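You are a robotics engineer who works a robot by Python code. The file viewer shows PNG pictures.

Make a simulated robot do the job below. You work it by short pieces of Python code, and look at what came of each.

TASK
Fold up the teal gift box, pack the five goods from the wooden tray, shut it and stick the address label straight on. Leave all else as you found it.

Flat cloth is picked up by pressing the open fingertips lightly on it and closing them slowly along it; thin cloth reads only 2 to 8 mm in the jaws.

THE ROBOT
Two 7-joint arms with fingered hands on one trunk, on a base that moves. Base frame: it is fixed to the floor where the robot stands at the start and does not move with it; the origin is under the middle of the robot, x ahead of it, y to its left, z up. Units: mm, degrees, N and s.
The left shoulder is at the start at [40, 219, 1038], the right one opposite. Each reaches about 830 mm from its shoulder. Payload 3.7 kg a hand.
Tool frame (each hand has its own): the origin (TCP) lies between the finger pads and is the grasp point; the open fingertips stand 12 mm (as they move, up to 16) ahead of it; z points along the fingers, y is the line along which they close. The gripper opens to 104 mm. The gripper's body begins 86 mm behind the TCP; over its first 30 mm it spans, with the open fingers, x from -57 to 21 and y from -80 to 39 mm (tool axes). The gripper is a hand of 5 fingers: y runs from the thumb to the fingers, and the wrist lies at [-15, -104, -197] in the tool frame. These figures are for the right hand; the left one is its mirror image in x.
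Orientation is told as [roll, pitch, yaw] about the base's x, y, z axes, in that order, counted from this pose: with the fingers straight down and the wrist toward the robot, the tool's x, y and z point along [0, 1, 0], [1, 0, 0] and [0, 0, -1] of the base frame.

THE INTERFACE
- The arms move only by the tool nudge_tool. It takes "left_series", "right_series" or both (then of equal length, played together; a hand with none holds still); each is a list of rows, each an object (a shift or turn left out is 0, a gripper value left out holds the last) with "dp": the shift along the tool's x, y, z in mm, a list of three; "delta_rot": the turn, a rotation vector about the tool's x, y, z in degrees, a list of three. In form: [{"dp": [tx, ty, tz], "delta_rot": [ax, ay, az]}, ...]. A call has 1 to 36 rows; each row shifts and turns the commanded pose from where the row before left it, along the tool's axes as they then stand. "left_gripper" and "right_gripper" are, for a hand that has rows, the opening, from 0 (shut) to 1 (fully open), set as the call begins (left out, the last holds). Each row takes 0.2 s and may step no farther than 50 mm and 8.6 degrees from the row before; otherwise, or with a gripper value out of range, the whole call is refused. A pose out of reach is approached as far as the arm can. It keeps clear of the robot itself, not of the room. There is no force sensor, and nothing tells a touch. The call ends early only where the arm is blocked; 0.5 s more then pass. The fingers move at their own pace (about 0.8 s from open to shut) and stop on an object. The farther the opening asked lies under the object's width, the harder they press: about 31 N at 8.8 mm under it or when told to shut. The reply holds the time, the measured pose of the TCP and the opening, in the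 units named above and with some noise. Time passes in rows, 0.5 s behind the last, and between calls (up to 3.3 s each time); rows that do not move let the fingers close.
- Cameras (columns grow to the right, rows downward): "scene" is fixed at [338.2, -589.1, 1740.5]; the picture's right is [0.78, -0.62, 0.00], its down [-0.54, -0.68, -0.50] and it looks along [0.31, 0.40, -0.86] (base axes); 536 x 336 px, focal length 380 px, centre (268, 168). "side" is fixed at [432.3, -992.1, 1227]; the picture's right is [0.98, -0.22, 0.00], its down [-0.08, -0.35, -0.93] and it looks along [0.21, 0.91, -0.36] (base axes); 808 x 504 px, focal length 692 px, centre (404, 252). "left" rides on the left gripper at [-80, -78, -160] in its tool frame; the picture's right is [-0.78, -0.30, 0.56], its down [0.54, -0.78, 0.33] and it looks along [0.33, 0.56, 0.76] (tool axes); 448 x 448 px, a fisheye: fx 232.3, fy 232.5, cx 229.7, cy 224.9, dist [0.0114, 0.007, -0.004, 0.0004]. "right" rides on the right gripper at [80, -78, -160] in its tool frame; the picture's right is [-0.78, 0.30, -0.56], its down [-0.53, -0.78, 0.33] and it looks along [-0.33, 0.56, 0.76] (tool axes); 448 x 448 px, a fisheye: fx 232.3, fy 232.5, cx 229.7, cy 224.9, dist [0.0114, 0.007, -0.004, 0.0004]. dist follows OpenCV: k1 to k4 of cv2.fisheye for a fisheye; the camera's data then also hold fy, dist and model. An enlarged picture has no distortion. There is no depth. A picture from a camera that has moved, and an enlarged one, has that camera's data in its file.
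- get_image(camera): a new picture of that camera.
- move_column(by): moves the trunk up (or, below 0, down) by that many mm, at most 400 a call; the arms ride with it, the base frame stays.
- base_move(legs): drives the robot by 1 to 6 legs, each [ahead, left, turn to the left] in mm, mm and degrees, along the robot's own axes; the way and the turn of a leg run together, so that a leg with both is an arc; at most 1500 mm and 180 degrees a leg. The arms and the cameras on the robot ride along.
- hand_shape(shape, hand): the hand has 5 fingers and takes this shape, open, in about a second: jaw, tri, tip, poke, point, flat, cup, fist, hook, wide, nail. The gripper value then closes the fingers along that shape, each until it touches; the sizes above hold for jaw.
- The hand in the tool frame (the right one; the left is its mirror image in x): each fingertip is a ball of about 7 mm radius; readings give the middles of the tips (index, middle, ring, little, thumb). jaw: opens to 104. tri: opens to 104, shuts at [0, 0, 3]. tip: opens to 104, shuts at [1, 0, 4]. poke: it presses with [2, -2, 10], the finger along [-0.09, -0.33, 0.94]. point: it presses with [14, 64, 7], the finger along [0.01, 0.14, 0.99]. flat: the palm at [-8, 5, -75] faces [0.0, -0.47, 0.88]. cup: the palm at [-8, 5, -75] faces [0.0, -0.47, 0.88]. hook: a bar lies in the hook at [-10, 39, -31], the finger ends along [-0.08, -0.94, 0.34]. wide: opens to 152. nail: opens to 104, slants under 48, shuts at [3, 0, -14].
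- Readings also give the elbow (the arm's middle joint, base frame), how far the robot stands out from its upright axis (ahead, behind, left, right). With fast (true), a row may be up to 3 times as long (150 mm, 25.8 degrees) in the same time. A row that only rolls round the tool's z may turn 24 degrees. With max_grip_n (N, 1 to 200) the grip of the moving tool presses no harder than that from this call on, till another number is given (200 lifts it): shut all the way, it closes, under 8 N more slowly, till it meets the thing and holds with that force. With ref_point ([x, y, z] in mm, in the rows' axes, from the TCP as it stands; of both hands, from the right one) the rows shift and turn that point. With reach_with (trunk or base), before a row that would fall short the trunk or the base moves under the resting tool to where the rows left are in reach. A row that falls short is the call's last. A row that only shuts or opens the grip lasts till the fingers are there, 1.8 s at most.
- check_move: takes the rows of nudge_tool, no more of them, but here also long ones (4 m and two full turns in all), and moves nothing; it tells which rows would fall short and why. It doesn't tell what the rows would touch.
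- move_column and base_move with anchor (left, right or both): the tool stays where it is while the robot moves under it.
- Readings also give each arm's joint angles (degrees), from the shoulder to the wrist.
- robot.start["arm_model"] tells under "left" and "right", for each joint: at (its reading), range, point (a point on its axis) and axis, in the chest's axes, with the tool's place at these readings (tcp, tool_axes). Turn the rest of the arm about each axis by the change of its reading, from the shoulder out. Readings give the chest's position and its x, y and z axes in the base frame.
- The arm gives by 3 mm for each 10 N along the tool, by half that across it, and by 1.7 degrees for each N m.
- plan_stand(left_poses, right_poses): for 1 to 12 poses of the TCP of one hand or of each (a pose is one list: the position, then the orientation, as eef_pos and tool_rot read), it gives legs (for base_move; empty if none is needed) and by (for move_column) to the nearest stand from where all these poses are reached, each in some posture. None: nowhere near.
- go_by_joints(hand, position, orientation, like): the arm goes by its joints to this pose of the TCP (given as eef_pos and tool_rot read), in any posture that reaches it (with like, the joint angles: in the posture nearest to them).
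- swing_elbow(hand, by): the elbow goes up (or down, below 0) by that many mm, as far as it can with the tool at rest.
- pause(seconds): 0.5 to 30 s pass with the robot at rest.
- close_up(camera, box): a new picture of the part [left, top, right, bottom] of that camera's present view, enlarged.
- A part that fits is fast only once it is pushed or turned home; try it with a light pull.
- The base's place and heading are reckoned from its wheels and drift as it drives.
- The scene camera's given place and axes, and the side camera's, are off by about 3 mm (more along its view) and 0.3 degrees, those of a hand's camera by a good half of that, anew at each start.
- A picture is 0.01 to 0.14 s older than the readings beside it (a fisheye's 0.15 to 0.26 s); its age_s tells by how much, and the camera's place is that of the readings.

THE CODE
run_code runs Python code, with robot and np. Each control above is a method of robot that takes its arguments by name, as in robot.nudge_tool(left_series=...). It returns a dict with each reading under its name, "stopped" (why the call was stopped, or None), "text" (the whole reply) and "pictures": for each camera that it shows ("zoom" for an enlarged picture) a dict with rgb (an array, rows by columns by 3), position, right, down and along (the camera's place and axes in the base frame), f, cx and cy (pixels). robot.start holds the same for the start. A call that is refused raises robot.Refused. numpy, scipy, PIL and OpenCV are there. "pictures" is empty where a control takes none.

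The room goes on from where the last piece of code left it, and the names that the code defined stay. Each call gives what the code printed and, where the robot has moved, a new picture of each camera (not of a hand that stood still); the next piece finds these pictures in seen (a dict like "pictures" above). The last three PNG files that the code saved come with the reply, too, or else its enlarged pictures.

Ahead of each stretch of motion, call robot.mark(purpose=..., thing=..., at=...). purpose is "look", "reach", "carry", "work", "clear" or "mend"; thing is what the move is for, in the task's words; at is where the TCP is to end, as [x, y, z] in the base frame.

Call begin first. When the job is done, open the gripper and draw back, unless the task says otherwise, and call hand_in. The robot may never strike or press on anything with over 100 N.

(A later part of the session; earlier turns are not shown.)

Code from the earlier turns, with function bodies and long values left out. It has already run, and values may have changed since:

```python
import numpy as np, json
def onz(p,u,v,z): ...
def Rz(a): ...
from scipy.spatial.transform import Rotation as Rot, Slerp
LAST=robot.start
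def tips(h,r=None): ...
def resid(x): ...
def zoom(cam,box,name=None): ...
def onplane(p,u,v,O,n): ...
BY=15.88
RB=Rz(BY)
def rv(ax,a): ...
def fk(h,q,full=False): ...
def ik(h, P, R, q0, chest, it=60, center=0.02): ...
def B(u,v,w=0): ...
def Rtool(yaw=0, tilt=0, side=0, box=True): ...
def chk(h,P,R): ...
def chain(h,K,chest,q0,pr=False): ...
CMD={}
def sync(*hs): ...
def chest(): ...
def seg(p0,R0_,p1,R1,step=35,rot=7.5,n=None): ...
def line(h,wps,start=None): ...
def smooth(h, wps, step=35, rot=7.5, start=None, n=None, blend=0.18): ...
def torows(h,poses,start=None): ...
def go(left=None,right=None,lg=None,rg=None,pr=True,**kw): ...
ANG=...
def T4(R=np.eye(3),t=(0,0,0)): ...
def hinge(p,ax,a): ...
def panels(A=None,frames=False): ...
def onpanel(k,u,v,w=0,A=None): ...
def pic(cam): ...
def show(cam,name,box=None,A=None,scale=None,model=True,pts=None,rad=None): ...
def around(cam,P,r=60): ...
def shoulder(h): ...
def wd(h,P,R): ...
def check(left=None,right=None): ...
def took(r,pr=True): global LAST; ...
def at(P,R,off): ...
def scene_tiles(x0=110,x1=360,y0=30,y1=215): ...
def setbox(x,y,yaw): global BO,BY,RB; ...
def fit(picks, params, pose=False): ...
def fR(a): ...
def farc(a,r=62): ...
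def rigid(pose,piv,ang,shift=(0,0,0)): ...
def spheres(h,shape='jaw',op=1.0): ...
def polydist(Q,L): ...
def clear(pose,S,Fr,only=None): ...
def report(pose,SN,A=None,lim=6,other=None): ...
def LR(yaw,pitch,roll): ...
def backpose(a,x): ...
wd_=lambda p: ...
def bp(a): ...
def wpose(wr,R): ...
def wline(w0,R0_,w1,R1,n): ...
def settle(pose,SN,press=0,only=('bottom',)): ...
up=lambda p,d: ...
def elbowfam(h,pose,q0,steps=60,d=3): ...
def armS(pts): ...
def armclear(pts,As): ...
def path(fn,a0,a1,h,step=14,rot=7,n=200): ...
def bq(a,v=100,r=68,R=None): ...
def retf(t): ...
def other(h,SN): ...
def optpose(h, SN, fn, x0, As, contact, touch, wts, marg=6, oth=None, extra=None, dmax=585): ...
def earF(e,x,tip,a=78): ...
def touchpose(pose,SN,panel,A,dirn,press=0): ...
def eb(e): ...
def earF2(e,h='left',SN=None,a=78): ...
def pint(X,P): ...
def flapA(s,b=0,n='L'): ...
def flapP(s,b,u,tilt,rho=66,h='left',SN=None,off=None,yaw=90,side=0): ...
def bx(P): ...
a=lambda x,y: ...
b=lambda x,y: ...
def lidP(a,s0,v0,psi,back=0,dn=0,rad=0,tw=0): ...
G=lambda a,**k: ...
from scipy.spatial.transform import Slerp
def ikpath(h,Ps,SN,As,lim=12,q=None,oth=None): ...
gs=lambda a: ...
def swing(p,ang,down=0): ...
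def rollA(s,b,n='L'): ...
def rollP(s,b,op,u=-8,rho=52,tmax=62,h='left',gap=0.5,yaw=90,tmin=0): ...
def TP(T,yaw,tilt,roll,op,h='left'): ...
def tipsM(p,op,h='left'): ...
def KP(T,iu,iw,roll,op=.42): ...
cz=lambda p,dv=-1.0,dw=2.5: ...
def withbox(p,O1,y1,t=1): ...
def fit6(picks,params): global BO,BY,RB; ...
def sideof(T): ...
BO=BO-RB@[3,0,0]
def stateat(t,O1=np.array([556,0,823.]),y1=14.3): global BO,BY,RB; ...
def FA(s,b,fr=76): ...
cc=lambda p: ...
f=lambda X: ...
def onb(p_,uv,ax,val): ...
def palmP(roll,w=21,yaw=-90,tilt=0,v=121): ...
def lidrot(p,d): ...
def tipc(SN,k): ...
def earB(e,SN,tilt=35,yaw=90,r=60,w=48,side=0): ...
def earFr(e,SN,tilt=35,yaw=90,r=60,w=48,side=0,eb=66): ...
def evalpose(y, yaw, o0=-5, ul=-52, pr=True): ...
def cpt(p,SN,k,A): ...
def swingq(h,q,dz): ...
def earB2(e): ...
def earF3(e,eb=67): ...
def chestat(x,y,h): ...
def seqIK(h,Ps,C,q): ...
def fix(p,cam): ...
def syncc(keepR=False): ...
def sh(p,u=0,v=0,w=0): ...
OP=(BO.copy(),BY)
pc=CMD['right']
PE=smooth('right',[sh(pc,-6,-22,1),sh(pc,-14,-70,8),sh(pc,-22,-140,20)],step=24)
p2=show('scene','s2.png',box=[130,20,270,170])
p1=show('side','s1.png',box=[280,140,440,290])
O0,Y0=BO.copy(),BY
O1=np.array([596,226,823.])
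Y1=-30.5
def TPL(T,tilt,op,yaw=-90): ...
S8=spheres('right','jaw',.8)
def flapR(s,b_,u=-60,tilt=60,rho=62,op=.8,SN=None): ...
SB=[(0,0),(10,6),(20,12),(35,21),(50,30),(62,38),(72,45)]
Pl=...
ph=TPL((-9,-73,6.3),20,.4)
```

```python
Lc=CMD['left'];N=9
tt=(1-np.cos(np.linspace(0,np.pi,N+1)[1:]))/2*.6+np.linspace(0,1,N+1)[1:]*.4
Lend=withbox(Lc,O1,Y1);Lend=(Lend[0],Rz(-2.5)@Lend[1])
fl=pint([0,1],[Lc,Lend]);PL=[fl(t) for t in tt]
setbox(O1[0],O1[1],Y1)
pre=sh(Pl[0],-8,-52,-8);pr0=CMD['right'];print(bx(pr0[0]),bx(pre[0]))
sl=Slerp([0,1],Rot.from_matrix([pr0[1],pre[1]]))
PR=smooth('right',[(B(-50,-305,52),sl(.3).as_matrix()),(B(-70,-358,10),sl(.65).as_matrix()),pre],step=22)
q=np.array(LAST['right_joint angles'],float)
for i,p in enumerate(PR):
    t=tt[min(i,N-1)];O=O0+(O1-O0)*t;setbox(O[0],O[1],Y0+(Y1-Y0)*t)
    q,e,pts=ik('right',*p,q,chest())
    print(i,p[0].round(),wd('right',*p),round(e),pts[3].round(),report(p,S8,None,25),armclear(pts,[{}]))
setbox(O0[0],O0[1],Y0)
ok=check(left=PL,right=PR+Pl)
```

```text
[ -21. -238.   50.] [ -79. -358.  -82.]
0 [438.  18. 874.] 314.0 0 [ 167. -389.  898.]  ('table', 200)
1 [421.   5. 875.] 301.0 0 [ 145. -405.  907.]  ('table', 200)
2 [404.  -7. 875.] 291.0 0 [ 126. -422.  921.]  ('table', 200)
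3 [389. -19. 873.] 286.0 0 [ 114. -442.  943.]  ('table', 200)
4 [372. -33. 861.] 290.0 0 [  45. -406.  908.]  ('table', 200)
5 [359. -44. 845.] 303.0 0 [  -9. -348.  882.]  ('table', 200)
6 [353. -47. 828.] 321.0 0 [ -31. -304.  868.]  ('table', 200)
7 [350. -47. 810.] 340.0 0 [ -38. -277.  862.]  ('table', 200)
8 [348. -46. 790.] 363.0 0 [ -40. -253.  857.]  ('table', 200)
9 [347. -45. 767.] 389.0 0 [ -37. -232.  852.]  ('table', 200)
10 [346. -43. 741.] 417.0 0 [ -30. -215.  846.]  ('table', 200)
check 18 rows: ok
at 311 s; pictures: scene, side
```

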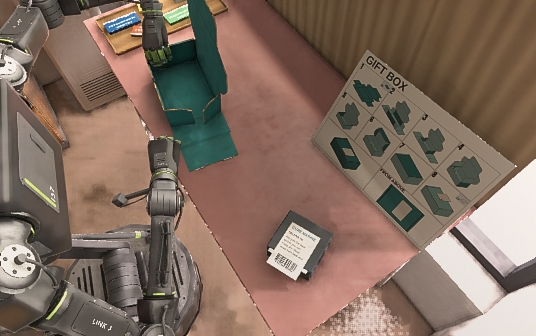

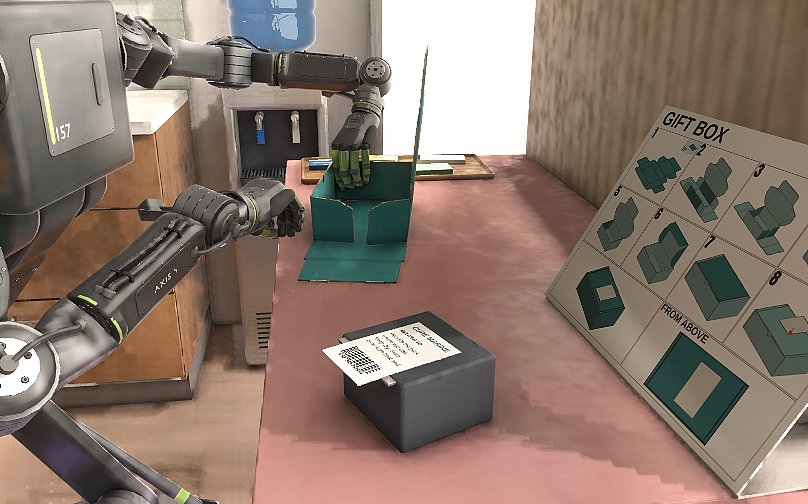

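```python
robot.mark(purpose='reach',thing='gift box right side flap',at=PR[-1][0].round().tolist())
setbox(O1[0],O1[1],Y1)
go(left=PL,right=PR,rg=.8)
p2=show('scene','s2.png',box=[110,30,270,190])
p1=show('side','s1.png',box=[210,130,440,300])
p3=show('right','s3.png')
```

```text
t 314.4 stopped None base [125.1, 25.8, -17.5] chest z 1135.8
left box [-58.2 120.7  35.2] w 1.6 q [  53.   72.  -55.   74.  111. -108. -121.] elbow [ 414.  475. 1073.] err [ 1.3  1.7 -0.8] 0.3
   tips [[-66.3, 113.2, 30.1], [-50.3, 114.4, 34.3], [-33.9, 110.0, 37.4], [-20.1, 100.2, 47.0], [-59.3, 132.0, 32.5]]
right box [ -78.9 -360.3  -82.6] w 84.0 q [ -16.   32.  -33.  101.  136.  -48. -125.] elbow [ -11. -325.  868.] err [ 0.1 -2.  -1.1] 0.3
   tips [[-85.4, -332.8, -42.7], [-68.2, -332.7, -42.9], [-50.9, -335.1, -40.3], [-36.7, -347.9, -30.7], [-78.7, -382.9, -127.0]]
at 314 s; pictures: scene, right, left, side, s2.png, s1.png, s3.png
```

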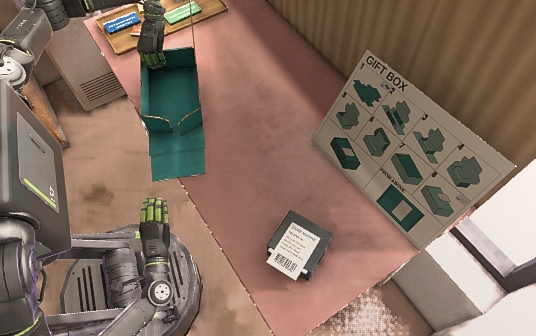

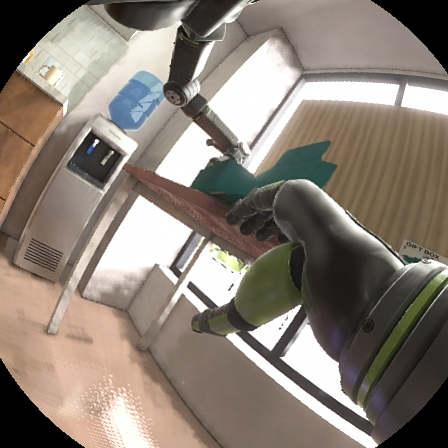

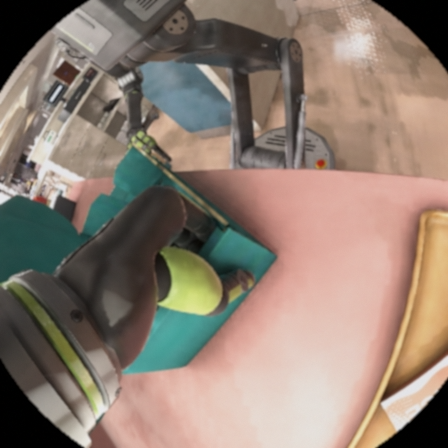

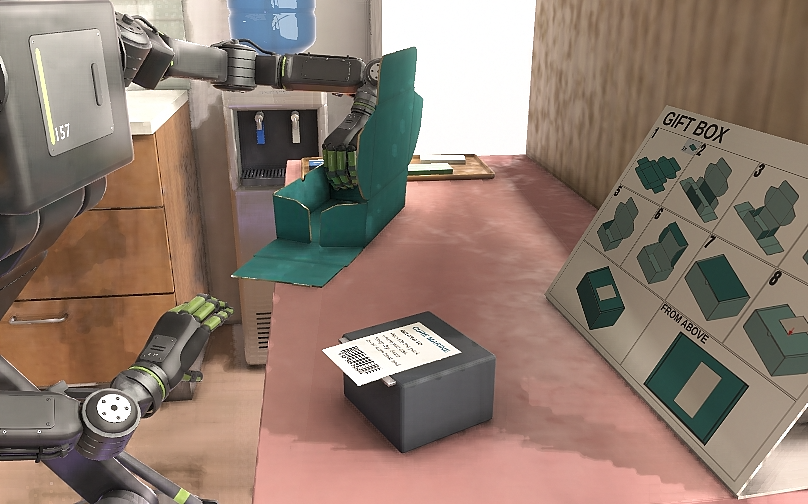

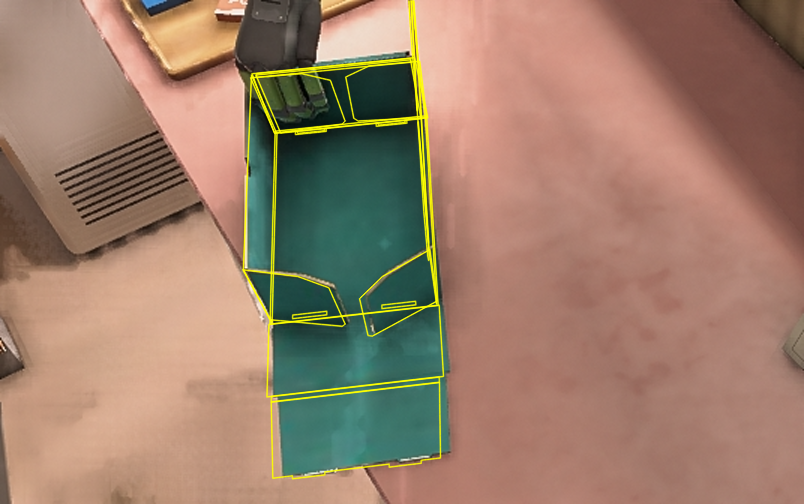

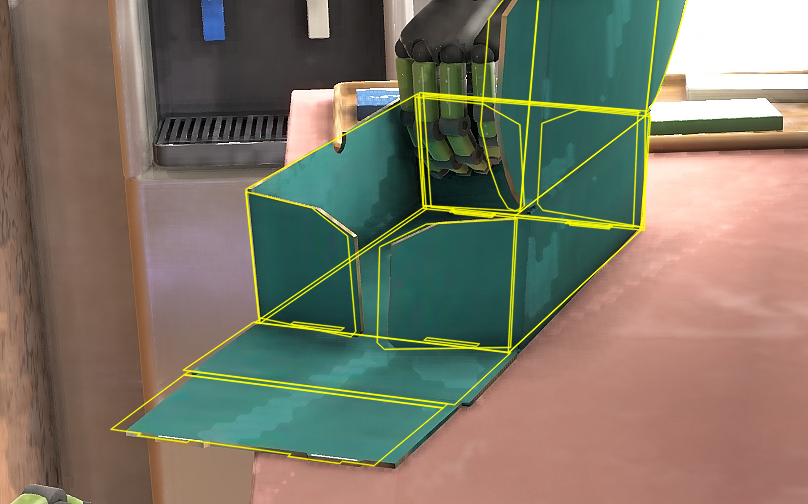

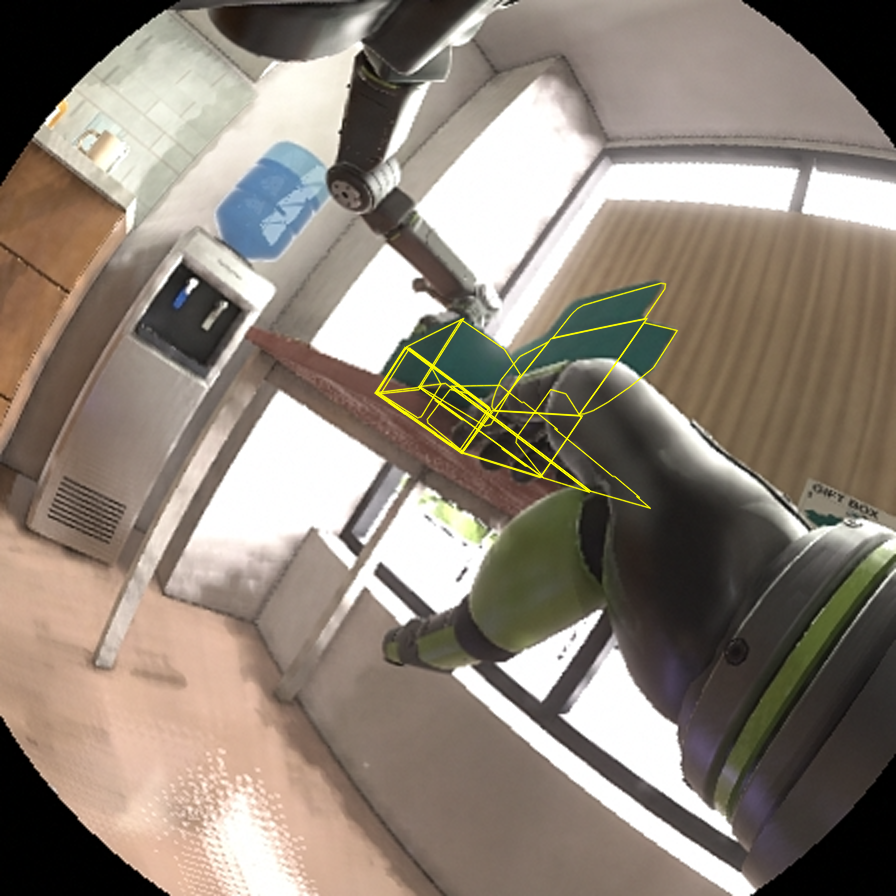

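```python
fit([(p1,(396,464),'inR',(73,-292,0)),(p1,(125,432),'inR',(-73,-292,0)),(p1,(474,403),'sideR',(80,-206.5,0)),
     (p2,a(451,452),'inR',(73,-292,0)),(p2,a(282,475),'inR',(-73,-292,0)),(p2,a(450,372),'sideR',(80,-206.5,0)),(p2,a(409,51),'sideL',(80,206.5,-3)),
     (p2,a(335,285),'efR',(-142,-197,-1.5)),(p1,(357,236),'efR',(-142,-197,-1.5)),(p2,a(366,297),'ebR',(142,-197,-1.5)),(p1,(391,246),'ebR',(142,-197,-1.5)),(p1,(249,189),'front',(-160,-123,-1.5)),(p2,a(247,268),'front',(-160,-123,-1.5))],['efR','ebR','front'],pose=True)
for uv in[(368,470),(388,502),(230,235)]:
    P=onz(p2,*a(*uv),820);print(P.round(1),'edge model',round(457+.088*P[1],1),bx(P))
P=onz(p1,253,470,820);print(P.round(1),round(457+.088*P[1],1),bx(P))
print(((tips('left')-BO)@RB).round(1))
for k,L in(('efR',(-142,-197)),('ebR',(142,-197)),('ebR',(82,-197)),('efR',(-82,-197))):print(k,bx(onpanel(k,L[0],L[1],-3,{})))
p2=show('scene','s2.png',box=[110,30,270,190])
```

```text
{'efR': 75.5, 'ebR': 59.3, 'front': 88.3} [597.4 228.3 823. ] -28.67 res [0.4 1.3 2.3 0.8 1.4 1.4 1.3 0.6 0.4 0.6 0.5 0.7 1.2]
[454.8 -32.  820. ] edge model 454.2 [  -0. -297.   -3.]
[451.7 -69.8 820. ] edge model 450.9 [  15. -331.   -3.]
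[487.7 280.7 820. ] edge model 481.7 [-121.   -7.   -3.]
[453.1 -49.2 820. ] 452.7 [   7. -313.   -3.]
[[-62.8 112.6  30.1]
 [-46.8 113.3  34.3]
 [-30.5 108.4  37.4]
 [-17.   98.1  47. ]
 [-55.2 131.2  32.5]]
efR [  -9. -142.   64.]
ebR [  20. -162.   66.]
ebR [  16. -162.    6.]
efR [  -7. -142.    4.]
at 314 s; pictures: s2.png
```

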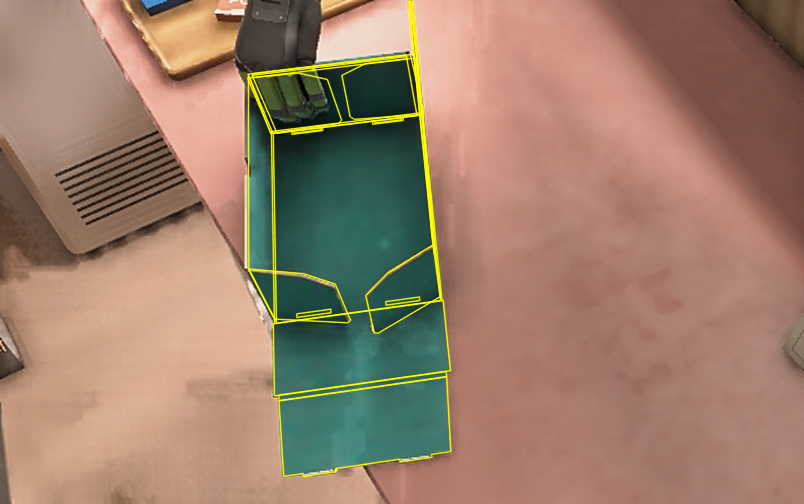

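```python
def pushed(p,SN,k,e0):
    for e in np.arange(150,e0-1,-1.):
        d=clear(p,SN[0],panels({k:e},True),[k])[k]
        if d.min()<-1: 
            if e>135: continue
            return e,cpt(p,SN,k,{k:e})
    return e0,None
def pushed2(p,SN,k,e0):
    e=e0
    while e<150 and clear(p,SN[0],panels({k:e},True),[k])[k].min()<-1:e+=1
    return e
YW=-94;TLT=16;TH=(-6,-78,6.3)
ef,eb=75.5,59.3
for op in(1,.9,.8,.7,.6,.5,.4,.33,.27,.2):
    p=TPL(TH,TLT,op,YW);SN=spheres('left','jaw',op)
    ef=pushed2(p,SN,'efR',ef);eb=pushed2(p,SN,'ebR',eb)
    smax=max([s for s in range(20,91) if min(v.min() for k,v in clear(p,SN[0],panels(flapA(s,.6*s,'R'),True),['sideR','stripR','inR']).items())>1]+[0])
    print(op,ef,cpt(p,SN,'efR',{'efR':ef}),eb,cpt(p,SN,'ebR',{'ebR':eb}),'smax',smax,tipsM(p,op))
SL1=spheres('left','jaw',1)
land=TPL((TH[0],TH[1],3.2),TLT,1,YW)
Lc=CMD['left'];print(bx(Lc[0]),bx(land[0]))
Rm=lambda y,t:Rtool(y,t)
PL=line('left',[(Lc[0]+RB@[3,0,2],Rz(8)@Lc[1],50,8.4),(Lc[0]+RB@[6,-1,14],Rz(16)@Lc[1],50,8.4)])
PL+=smooth('left',[(B(-42,108,80),Rm(-92,0)),(B(-28,62,110),Rm(-92,3)),(B(-14,-55,114),Rm(YW,11)),(land[0]+RB@[0,3,68],land[1]),(land[0]+[0,0,14],land[1])],step=32,start=PL[-1])
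PL+=line('left',[(land[0],land[1],7)],start=PL[-1])
q=ikpath('left',PL,[spheres('left','jaw',min(1,.25*(i+1))) for i in range(len(PL))],{},12)
```

```text
1 75.5 ('i0', 83, 68) 59.3 ('l1', 79, 63) smax 0 [[-20, -192, 38], [-3, -193, 37], [14, -194, 41], [29, -187, 59], [-6, -78, 6]]
0.9 75.5 ('i0', 81, 67) 65.3 ('l1', 77, 58) smax 0 [[-19, -182, 35], [-2, -183, 34], [15, -184, 39], [30, -178, 55], [-6, -78, 6]]
0.8 75.5 ('i0', 79, 66) 74.3 ('l0', 85, 52) smax 0 [[-19, -172, 32], [-2, -173, 32], [15, -174, 36], [31, -169, 52], [-6, -78, 6]]
0.7 79.5 ('i0', 78, 64) 84.3 ('l0', 83, 50) smax 0 [[-18, -162, 30], [-1, -163, 29], [16, -164, 33], [31, -159, 49], [-6, -78, 6]]
0.6 86.5 ('i0', 76, 63) 93.3 ('l0', 81, 48) smax 0 [[-17, -152, 27], [0, -153, 26], [16, -154, 30], [32, -150, 46], [-6, -78, 6]]
0.5 93.5 ('i0', 74, 63) 101.3 ('l0', 79, 47) smax 0 [[-16, -142, 24], [0, -143, 23], [17, -144, 27], [32, -141, 42], [-6, -78, 6]]
0.4 99.5 ('i0', 72, 63) 109.3 ('l0', 78, 46) smax 0 [[-16, -132, 21], [1, -133, 21], [18, -134, 25], [33, -131, 39], [-6, -78, 6]]
0.33 103.5 ('i0', 71, 63) 114.3 ('l0', 76, 47) smax 0 [[-15, -125, 19], [2, -126, 19], [18, -127, 23], [33, -125, 37], [-6, -78, 6]]
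0.27 106.5 ('i0', 70, 63) 118.3 ('l0', 75, 47) smax 0 [[-15, -119, 17], [2, -120, 17], [18, -121, 21], [33, -119, 35], [-6, -78, 6]]
0.2 110.5 ('i0', 69, 64) 122.3 ('l0', 74, 48) smax 0 [[-14, -112, 15], [3, -113, 15], [19, -114, 19], [34, -113, 32], [-6, -78, 6]]
[-56. 118.  36.] [ -10. -135.   22.]
0 [-53. 118.  38.] 510 [  62   75  -68   75  117 -101 -116] 0 [ 407  485 1095] i0/front:3 i1/front:2 i2/front:4 itip/front:7 t2/efL:10 ttip/efL:6 t1/sideL:10 t2/sideL:7 ttip/sideL:3 t1/stripL:11 i2/inL:12 itip/inL:10 ttip/inL:9 ('dustL', 110)
1 [-50. 117.  50.] 504 [  62   77  -67   76  120  -97 -109] 0 [ 398  492 1100] i1/front:9 i2/front:10 itip/front:12 ('dustL', 124)
2 [-42. 109.  79.] 495 [  64   78  -65   79  121  -97 -101] 0 [ 394  495 1108]  ('dustL', 135)
3 [-35.  87. 100.] 486 [ 67  78 -65  82 123 -98 -97] 0 [ 397  493 1110]  ('dustL', 134)
4 [-27.  58. 110.] 474 [ 67  77 -64  86 125 -96 -92] 0 [ 401  491 1109]  ('tuck', 122)
5 [-22.  29. 112.] 462 [ 66  76 -63  89 127 -94 -89] 0 [ 405  488 1105]  ('tuck', 110)
6 [-18.  -3. 113.] 448 [ 64  75 -61  93 128 -91 -85] 0 [ 408  484 1100]  ('tuck', 101)
7 [-16. -35. 114.] 434 [ 59  73 -56  97 128 -89 -81] 0 [ 413  479 1089]  ('tuck', 95)
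8 [-13. -66. 113.] 422 [ 55  70 -51 100 127 -87 -78] 0 [ 418  473 1075]  ('tuck', 90)
9 [ -11. -104.  106.] 406 [ 50  66 -46 104 125 -84 -73] 0 [ 423  463 1055]  ('tuck', 85)
10 [ -10. -130.   93.] 399 [ 45  63 -44 106 123 -81 -71] 0 [ 425  454 1036]  ('tuck', 81)
11 [ -10. -134.   72.] 402 [ 41  62 -43 105 121 -81 -73] 0 [ 421  451 1024]  ('lid', 79)
12 [ -10. -135.   36.] 410 [ 37  60 -42 103 118 -79 -77] 0 [ 416  447 1008] ttip/bottom:9 l1/ebR:9 l2/ebR:11 ttip/table:12 ('front', 67)
13 [ -10. -135.   29.] 412 [ 35  59 -41 103 117 -79 -77] 0 [ 414  445 1002] t2/bottom:11 ttip/bottom:2 l0/ebR:8 l1/ebR:4 l2/ebR:9 ttip/table:5 ('front', 60)
14 [ -10. -135.   22.] 414 [ 34  59 -41 102 116 -79 -78] 0 [412 444 998] t2/bottom:4 ttip/bottom:-5 i0/efR:12 l0/ebR:1 l1/ebR:-1 l2/ebR:9 r0/ebR:12 r1/ebR:11 t2/table:7 ttip/table:-2 ('front', 54)
at 314 s; pictures: none, as the robot has not moved
```

```python
def smaxf(p,SN): 
    s=20
    while s<90 and min(v.min() for k,v in clear(p,SN[0],panels(flapA(s+1,.6*s,'R'),True),['sideR','stripR','inR']).items() if k!='table')>1:s+=1
    return s
for YW,TLT,TH in((-88,24,(-11,-78,6.3)),(-88,29,(-11,-82,6.3))):
  ef,eb=75.5,59.3;print(YW,TLT,TH)
  for op in(1,.9,.8,.7,.6,.5,.4,.33,.27,.2):
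    p=TPL(TH,TLT,op,YW);SN=spheres('left','jaw',op)
    ef=pushed2(p,SN,'efR',ef);eb=pushed2(p,SN,'ebR',eb)
    print(op,ef,cpt(p,SN,'efR',{'efR':ef}),eb,cpt(p,SN,'ebR',{'ebR':eb}),'smax',smaxf(p,SN),tipsM(p,op)[:4],report(p,SN,{},6) if op==1 else '')
  print(report(p,SN,{'efR':0,'ebR':0},25))
```

```text
-88 24 (-11, -78, 6.3)
1 75.5 ('i1', 82, 72) 59.3 ('l1', 82, 58) smax 34 [[-13, -187, 54], [4, -187, 53], [21, -186, 57], [35, -175, 73]] ttip/bottom:-2 l1/ebR:-0 l2/ebR:1 ttip/table:1
0.9 75.5 ('i1', 79, 70) 73.3 ('l1', 83, 52) smax 35 [[-14, -178, 50], [3, -178, 49], [20, -176, 53], [35, -166, 68]] 
0.8 75.5 ('i1', 76, 68) 85.3 ('l1', 84, 49) smax 37 [[-14, -168, 45], [3, -168, 45], [20, -167, 49], [35, -157, 64]] 
0.7 82.5 ('i1', 73, 66) 95.3 ('l1', 81, 47) smax 40 [[-14, -159, 41], [3, -158, 40], [19, -157, 45], [34, -148, 59]] 
0.6 88.5 ('i1', 71, 64) 103.3 ('l1', 78, 47) smax 44 [[-15, -149, 37], [2, -149, 36], [19, -148, 40], [34, -140, 55]] 
0.5 94.5 ('i0', 80, 63) 113.3 ('l0', 84, 51) smax 50 [[-15, -140, 33], [2, -139, 32], [19, -138, 36], [33, -131, 50]] 
0.4 104.5 ('i0', 78, 63) 121.3 ('l0', 82, 53) smax 60 [[-15, -130, 28], [2, -130, 28], [18, -129, 32], [33, -122, 46]] 
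0.33 108.5 ('i0', 76, 64) 126.3 ('l0', 80, 54) smax 69 [[-15, -124, 25], [2, -123, 25], [18, -122, 29], [33, -116, 42]] 
0.27 112.5 ('i0', 75, 64) 129.3 ('l0', 78, 56) smax 75 [[-16, -118, 23], [1, -117, 23], [18, -116, 27], [32, -111, 40]] 
0.2 116.5 ('i0', 73, 65) 132.3 ('l0', 76, 58) smax 82 [[-16, -111, 20], [1, -111, 20], [17, -110, 24], [32, -104, 36]] 
i2/bottom:20 itip/bottom:12 m2/bottom:20 mtip/bottom:12 r2/bottom:24 rtip/bottom:16 t1/bottom:18 t2/bottom:3 ttip/bottom:-2 i2/sideR:23 itip/sideR:16 m2/sideR:22 mtip/sideR:17 rtip/sideR:21 i2/table:23 itip/table:15 m2/table:23 mtip/table:15 rtip/table:19 t1/table:21 t2/table:6 ttip/table:1
-88 29 (-11, -82, 6.3)
1 75.5 ('i1', 89, 71) 59.3 ('l2', 85, 60) smax 38 [[-13, -187, 63], [4, -187, 62], [21, -185, 66], [35, -173, 81]] ttip/bottom:-2 l1/ebR:5 l2/ebR:4 ttip/table:1
0.9 75.5 ('i1', 85, 70) 65.3 ('l2', 81, 56) smax 40 [[-14, -178, 58], [3, -177, 57], [20, -176, 61], [35, -164, 76]] 
0.8 75.5 ('i1', 76, 69) 81.3 ('l1', 84, 50) smax 42 [[-14, -169, 53], [3, -168, 52], [20, -167, 56], [34, -156, 71]] 
0.7 80.5 ('i1', 72, 67) 93.3 ('l1', 85, 48) smax 45 [[-14, -159, 48], [3, -159, 47], [19, -158, 51], [34, -148, 65]] 
0.6 88.5 ('i1', 75, 64) 105.3 ('l1', 81, 48) smax 48 [[-15, -150, 43], [2, -150, 42], [19, -148, 46], [34, -139, 60]] 
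0.5 95.5 ('i1', 72, 63) 113.3 ('l1', 78, 48) smax 54 [[-15, -141, 38], [2, -141, 37], [19, -139, 41], [33, -131, 55]] 
0.4 101.5 ('i0', 81, 64) 120.3 ('l0', 84, 54) smax 61 [[-15, -132, 33], [2, -132, 33], [18, -130, 36], [33, -122, 49]] 
0.33 108.5 ('i0', 79, 64) 126.3 ('l0', 81, 56) smax 69 [[-15, -126, 29], [2, -125, 29], [18, -124, 33], [33, -117, 46]] 
0.27 112.5 ('i0', 77, 65) 129.3 ('l0', 80, 57) smax 75 [[-16, -120, 26], [1, -120, 26], [18, -118, 30], [32, -112, 43]] 
0.2 130.5 ('t2', 11, 83) 133.3 ('l0', 77, 59) smax 82 [[-16, -114, 23], [1, -113, 23], [17, -112, 27], [32, -106, 39]] 
i2/bottom:23 itip/bottom:15 m2/bottom:23 mtip/bottom:15 rtip/bottom:19 t1/bottom:16 t2/bottom:3 ttip/bottom:-2 cam/front:15 wrist/efL:24 wrist/ebL:25 wrist/sideL:15 wrist/stripL:12 wrist/inL:12 i2/sideR:25 itip/sideR:18 m2/sideR:24 mtip/sideR:18 rtip/sideR:22 itip/table:18 mtip/table:18 rtip/table:22 t1/table:19 t2/table:6 ttip/table:1
at 314 s; pictures: none, as the robot has not moved
```

```python
YW=-95;TH=(-7,-78,6.3)
land=TPL((TH[0],TH[1],3.2),18,1,YW)
Lc=CMD['left']
PL=line('left',[(Lc[0]+RB@[3,0,2],Rz(8)@Lc[1],50,8.4),(Lc[0]+RB@[6,-1,14],Rz(16)@Lc[1],50,8.4)])
PL+=smooth('left',[(B(-42,108,80),Rm(-92,0)),(B(-28,62,110),Rm(-92,3)),(B(-14,-55,114),Rm(YW,12)),(land[0]+RB@[0,2,68],land[1]),(land[0]+[0,0,14],land[1])],step=32,start=PL[-1])
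PL+=line('left',[(land[0],land[1],7)],start=PL[-1])
print([report(p,SL1,{},6) for p in PL[3:]])
Pl=[flapR(s,b_,u=np.interp(s,[10,60],[-60,-35]),tilt=np.interp(s,[20,72],[60,48]),rho=np.interp(s,[0,30],[62,58])) for s,b_ in SB]
und=sh(Pl[0],0,0,-7)
PR=line('right',[(und[0],und[1],12)])
P=und[0]+S8[0][:,:3]@und[1].T;print('edge gap',(457+.088*P[:,1]-P[:,0]-S8[0][:,3]).min().round(1),report(und,S8,{},12))
if check(left=PL,right=PR+Pl[1:]):
    robot.mark(purpose='reach',thing='gift box right ears and side flap',at=land[0].round().tolist())
    go(left=PL,right=PR,lg=1.0,max_grip_n=200)
p2=show('scene','s2.png',box=[110,50,270,210])
p1=show('side','s1.png',box=[210,130,440,330])
p3=show('left','s3.png')
```

```text
['', '', '', '', '', '', '', '', '', '', 'ttip/bottom:2 l1/ebR:5 ttip/table:5', 't2/bottom:4 ttip/bottom:-5 l0/ebR:4 l1/ebR:-1 ttip/table:-2']
edge gap 16.3 m1/inR:5 r1/inR:12
check 15 rows: ok
t 318.6 stopped None base [125.1, 25.8, -17.5] chest z 1133.7
left box [  -9.2 -136.4   26.7] w 95.0 q [ 44.  64. -55. 102. 124. -74. -83.] elbow [ 424.  451. 1031.] err [ 2.7 -2.2  3.1] 0.8
   tips [[-19.9, -191.9, 40.6], [-2.9, -194.5, 40.6], [14.0, -194.6, 43.6], [29.9, -187.0, 61.7], [-4.4, -80.8, 7.4]]
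right box [ -70.9 -302.5  -83.7] w 84.0 q [  -7.   26.  -39.   97.  132.  -45. -120.] elbow [  36. -308.  844.] err [ 0.1 -0.3 -0.7] 0.3
   tips [[-77.3, -275.0, -43.9], [-60.1, -275.0, -44.1], [-42.8, -277.3, -41.5], [-28.6, -290.1, -31.9], [-70.8, -325.3, -128.1]]
at 321 s; pictures: scene, right, left, side, s2.png, s1.png, s3.png
```

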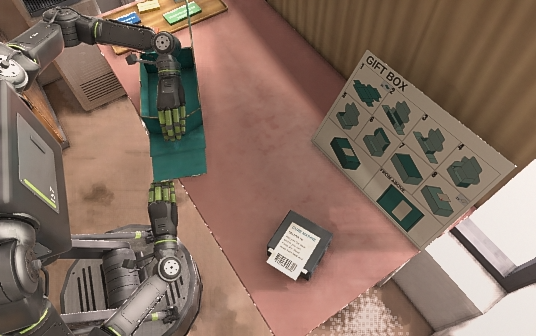

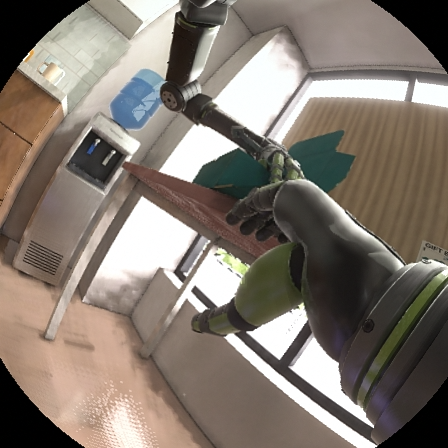

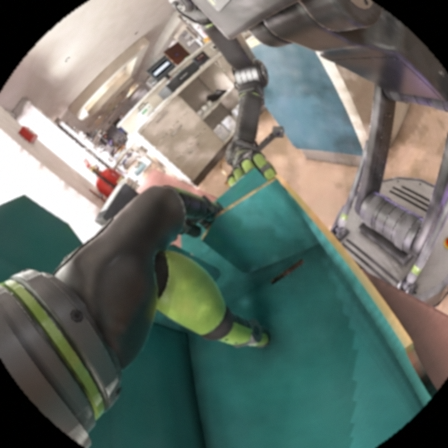

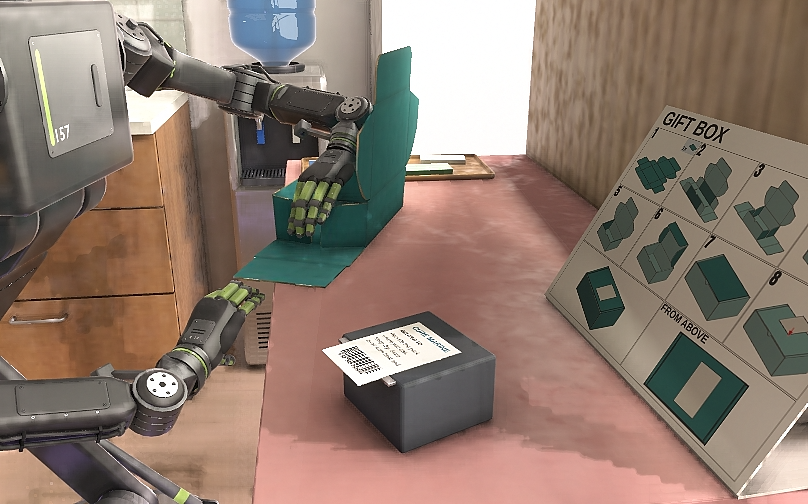

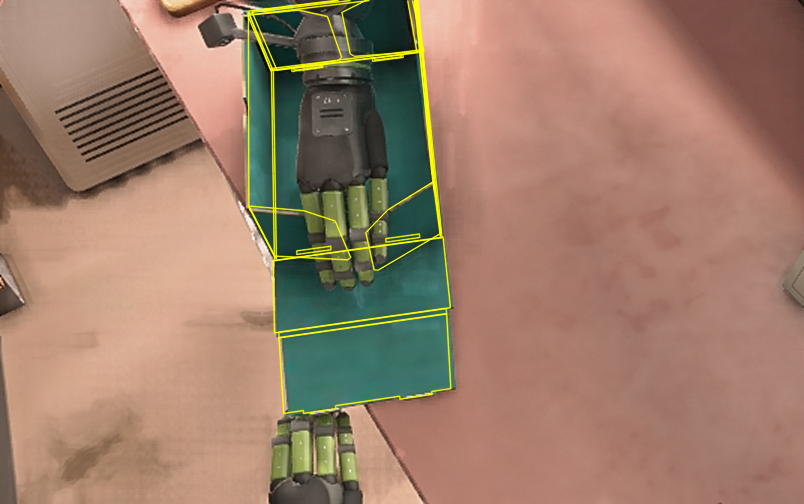

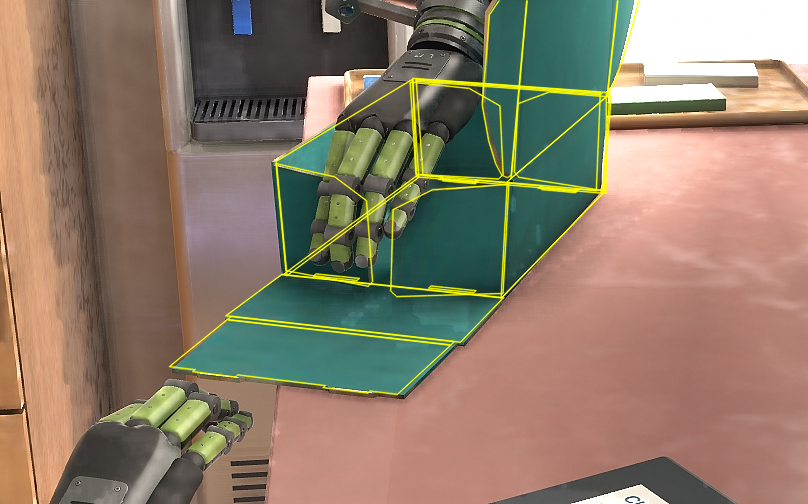

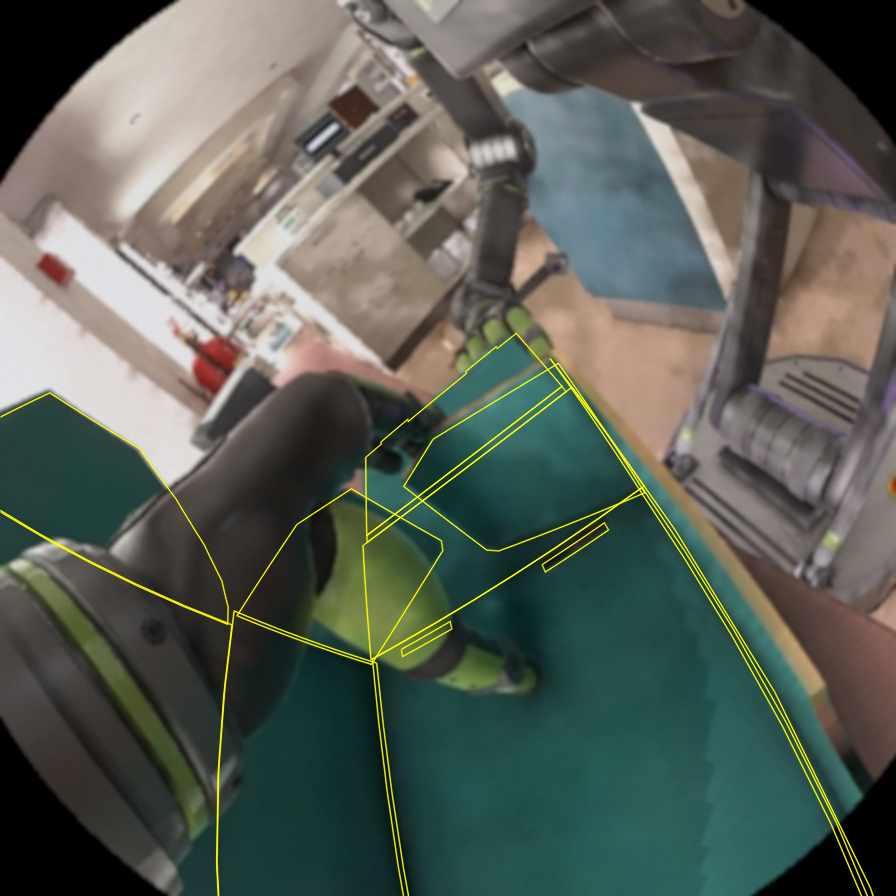

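```python
PL=[TPL((TH[0],TH[1],3.2),t,op,YW) for t,op in((20.7,.78),(23.4,.55),(26,.34))]
robot.mark(purpose='work',thing='gift box right ears',at=PL[-1][0].round().tolist())
go(left=PL,lg=.34)
AE={'efR':104,'ebR':112}
p2=show('scene','s2.png',box=[120,50,240,170],A=AE)
p1=show('side','s1.png',box=[230,150,420,310],A=AE)
p3=show('left','s3.png',A=AE)
```

```text
t 322.6 stopped None base [125.2, 25.8, -17.5] chest z 1133.7
left box [ -7.2 -98.7  22.7] w 48.8 q [ 41.  64. -52.  91. 133. -81. -95.] elbow [ 415.  455. 1025.] err [1.7 1.1 5.9] 0.7
   tips [[-16.8, -135.3, 36.1], [1.5, -125.7, 31.4], [18.0, -126.0, 33.4], [31.3, -142.8, 61.1], [-5.1, -76.2, 9.3]]
right box [ -70.9 -302.2  -83.8] w 84.0 q [  -7.   26.  -39.   97.  132.  -45. -120.] elbow [  36. -308.  844.] err [ 0.1  0.  -0.8] 0.3
   tips [[-77.5, -274.7, -43.9], [-60.3, -274.7, -44.1], [-43.0, -277.0, -41.5], [-28.7, -289.8, -31.9], [-70.8, -324.9, -128.2]]
at 323 s; pictures: scene, left, side, s2.png, s1.png, s3.png
```

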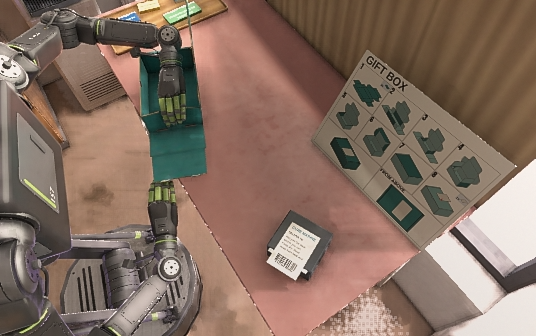

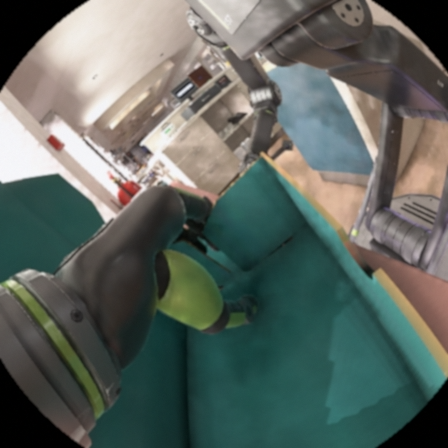

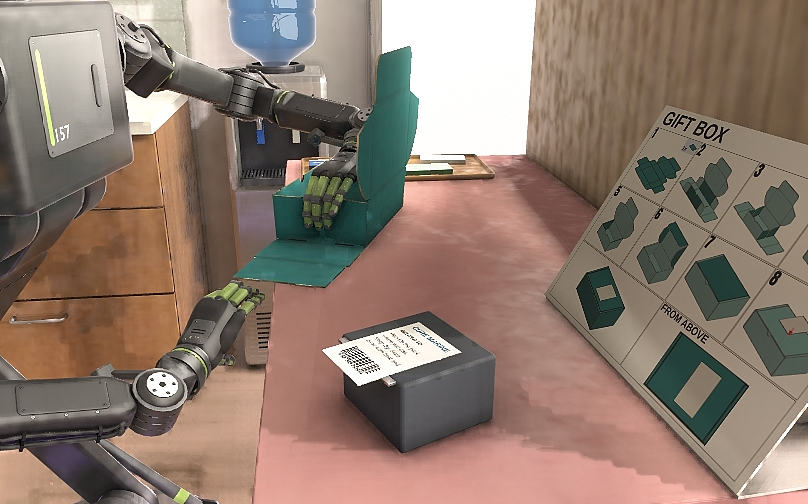

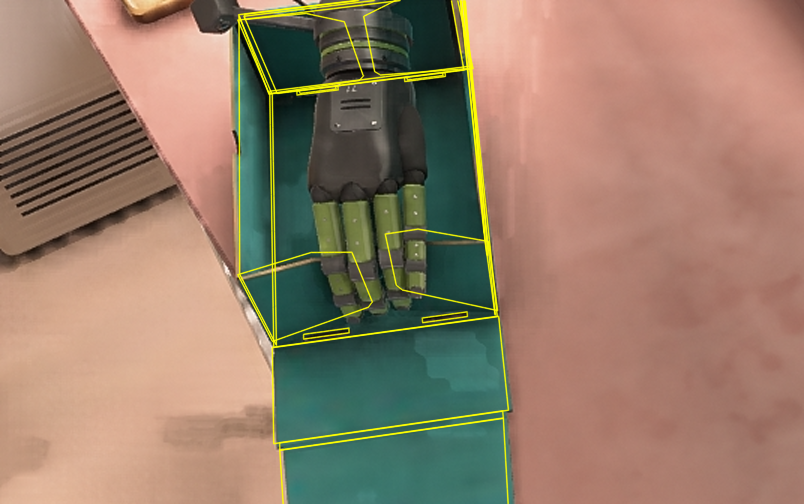

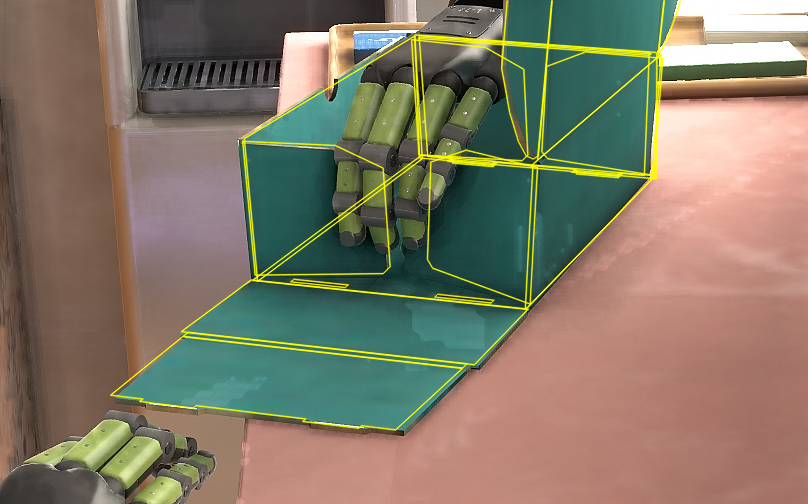

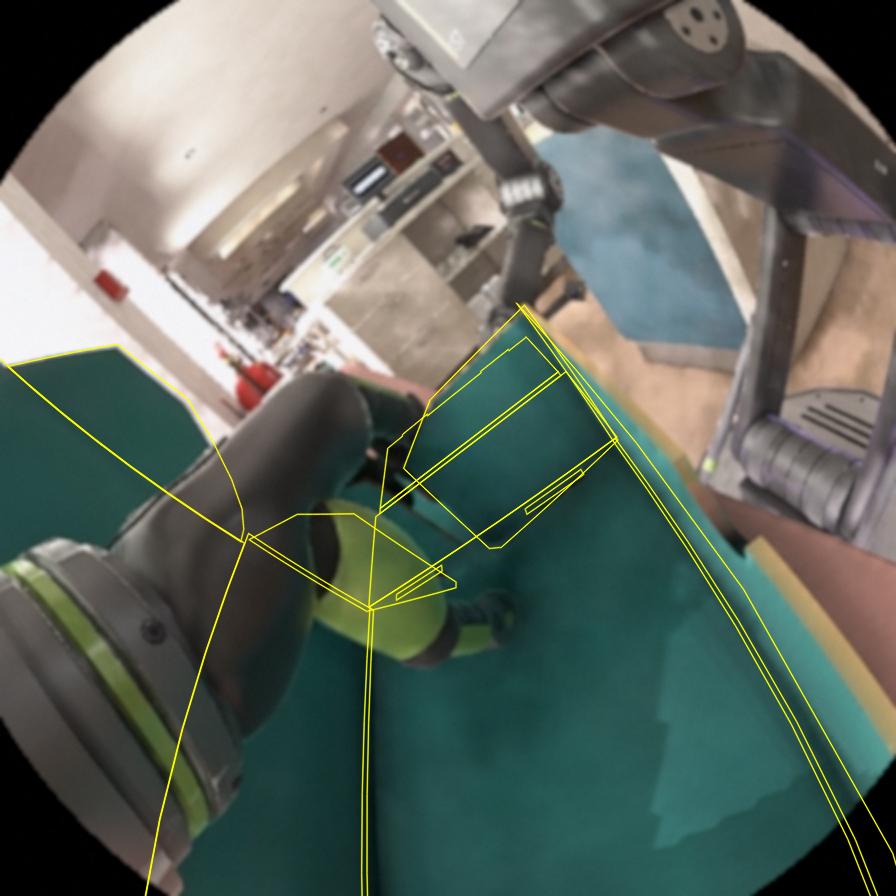

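```python
ANG.update(efR=102,ebR=107)
SB=[(0,0),(10,6),(20,12),(35,21),(48,29),(58,35)]
def fR(s,b_): return flapR(s,b_,u=np.interp(s,[10,60],[-60,-35]),tilt=np.interp(s,[20,72],[60,48]),rho=np.interp(s,[0,30],[62,56]))
Pl=[fR(*x) for x in SB]
PR=smooth('right',Pl,step=16)
print(len(PR),[round((lambda P:np.where(P[:,2]-S8[0][:,3]<822,457+.088*P[:,1]-P[:,0]-S8[0][:,3],999).min())(p[0]+S8[0][:,:3]@p[1].T)) for p in PR])
if check(right=PR):
    robot.mark(purpose='work',thing='gift box right side flap',at=PR[-1][0].round().tolist())
    go(right=PR)
AE=flapA(58,35,'R')
p2=show('scene','s2.png',box=[110,50,250,190],A=AE)
p1=show('side','s1.png',box=[230,130,420,290],A=AE)
p3=show('right','s3.png',A=AE)
```

```text
14 [16, 17, 38, 66, 62, 58, 54, 49, 44, 999, 999, 999, 999, 999]
check 14 rows: ok
t 326.6 stopped None base [125.1, 25.8, -17.5] chest z 1133.3
left box [  -7.  -101.6   22.6] w 36.6 q [ 40.  64. -52.  91. 134. -81. -95.] elbow [ 417.  456. 1024.] err [ 1.9 -1.8  5.8] 0.4
   tips [[-15.7, -124.9, 29.6], [2.0, -125.5, 29.7], [18.0, -126.0, 33.6], [34.4, -123.8, 45.5], [-5.3, -80.8, 8.6]]
right box [ -48.1 -208.2   96. ] w 82.9 q [  65.   31. -102.  123.  130.   19.  -70.] elbow [ 291. -411. 1013.] err [-1.1  1.1  1.6] 0.3
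   tips [[-53.5, -175.5, 130.8], [-37.4, -175.1, 131.2], [-20.1, -177.0, 134.1], [-5.9, -188.3, 145.5], [-48.0, -237.1, 55.4]]
at 327 s; pictures: scene, right, left, side, s2.png, s1.png, s3.png
```

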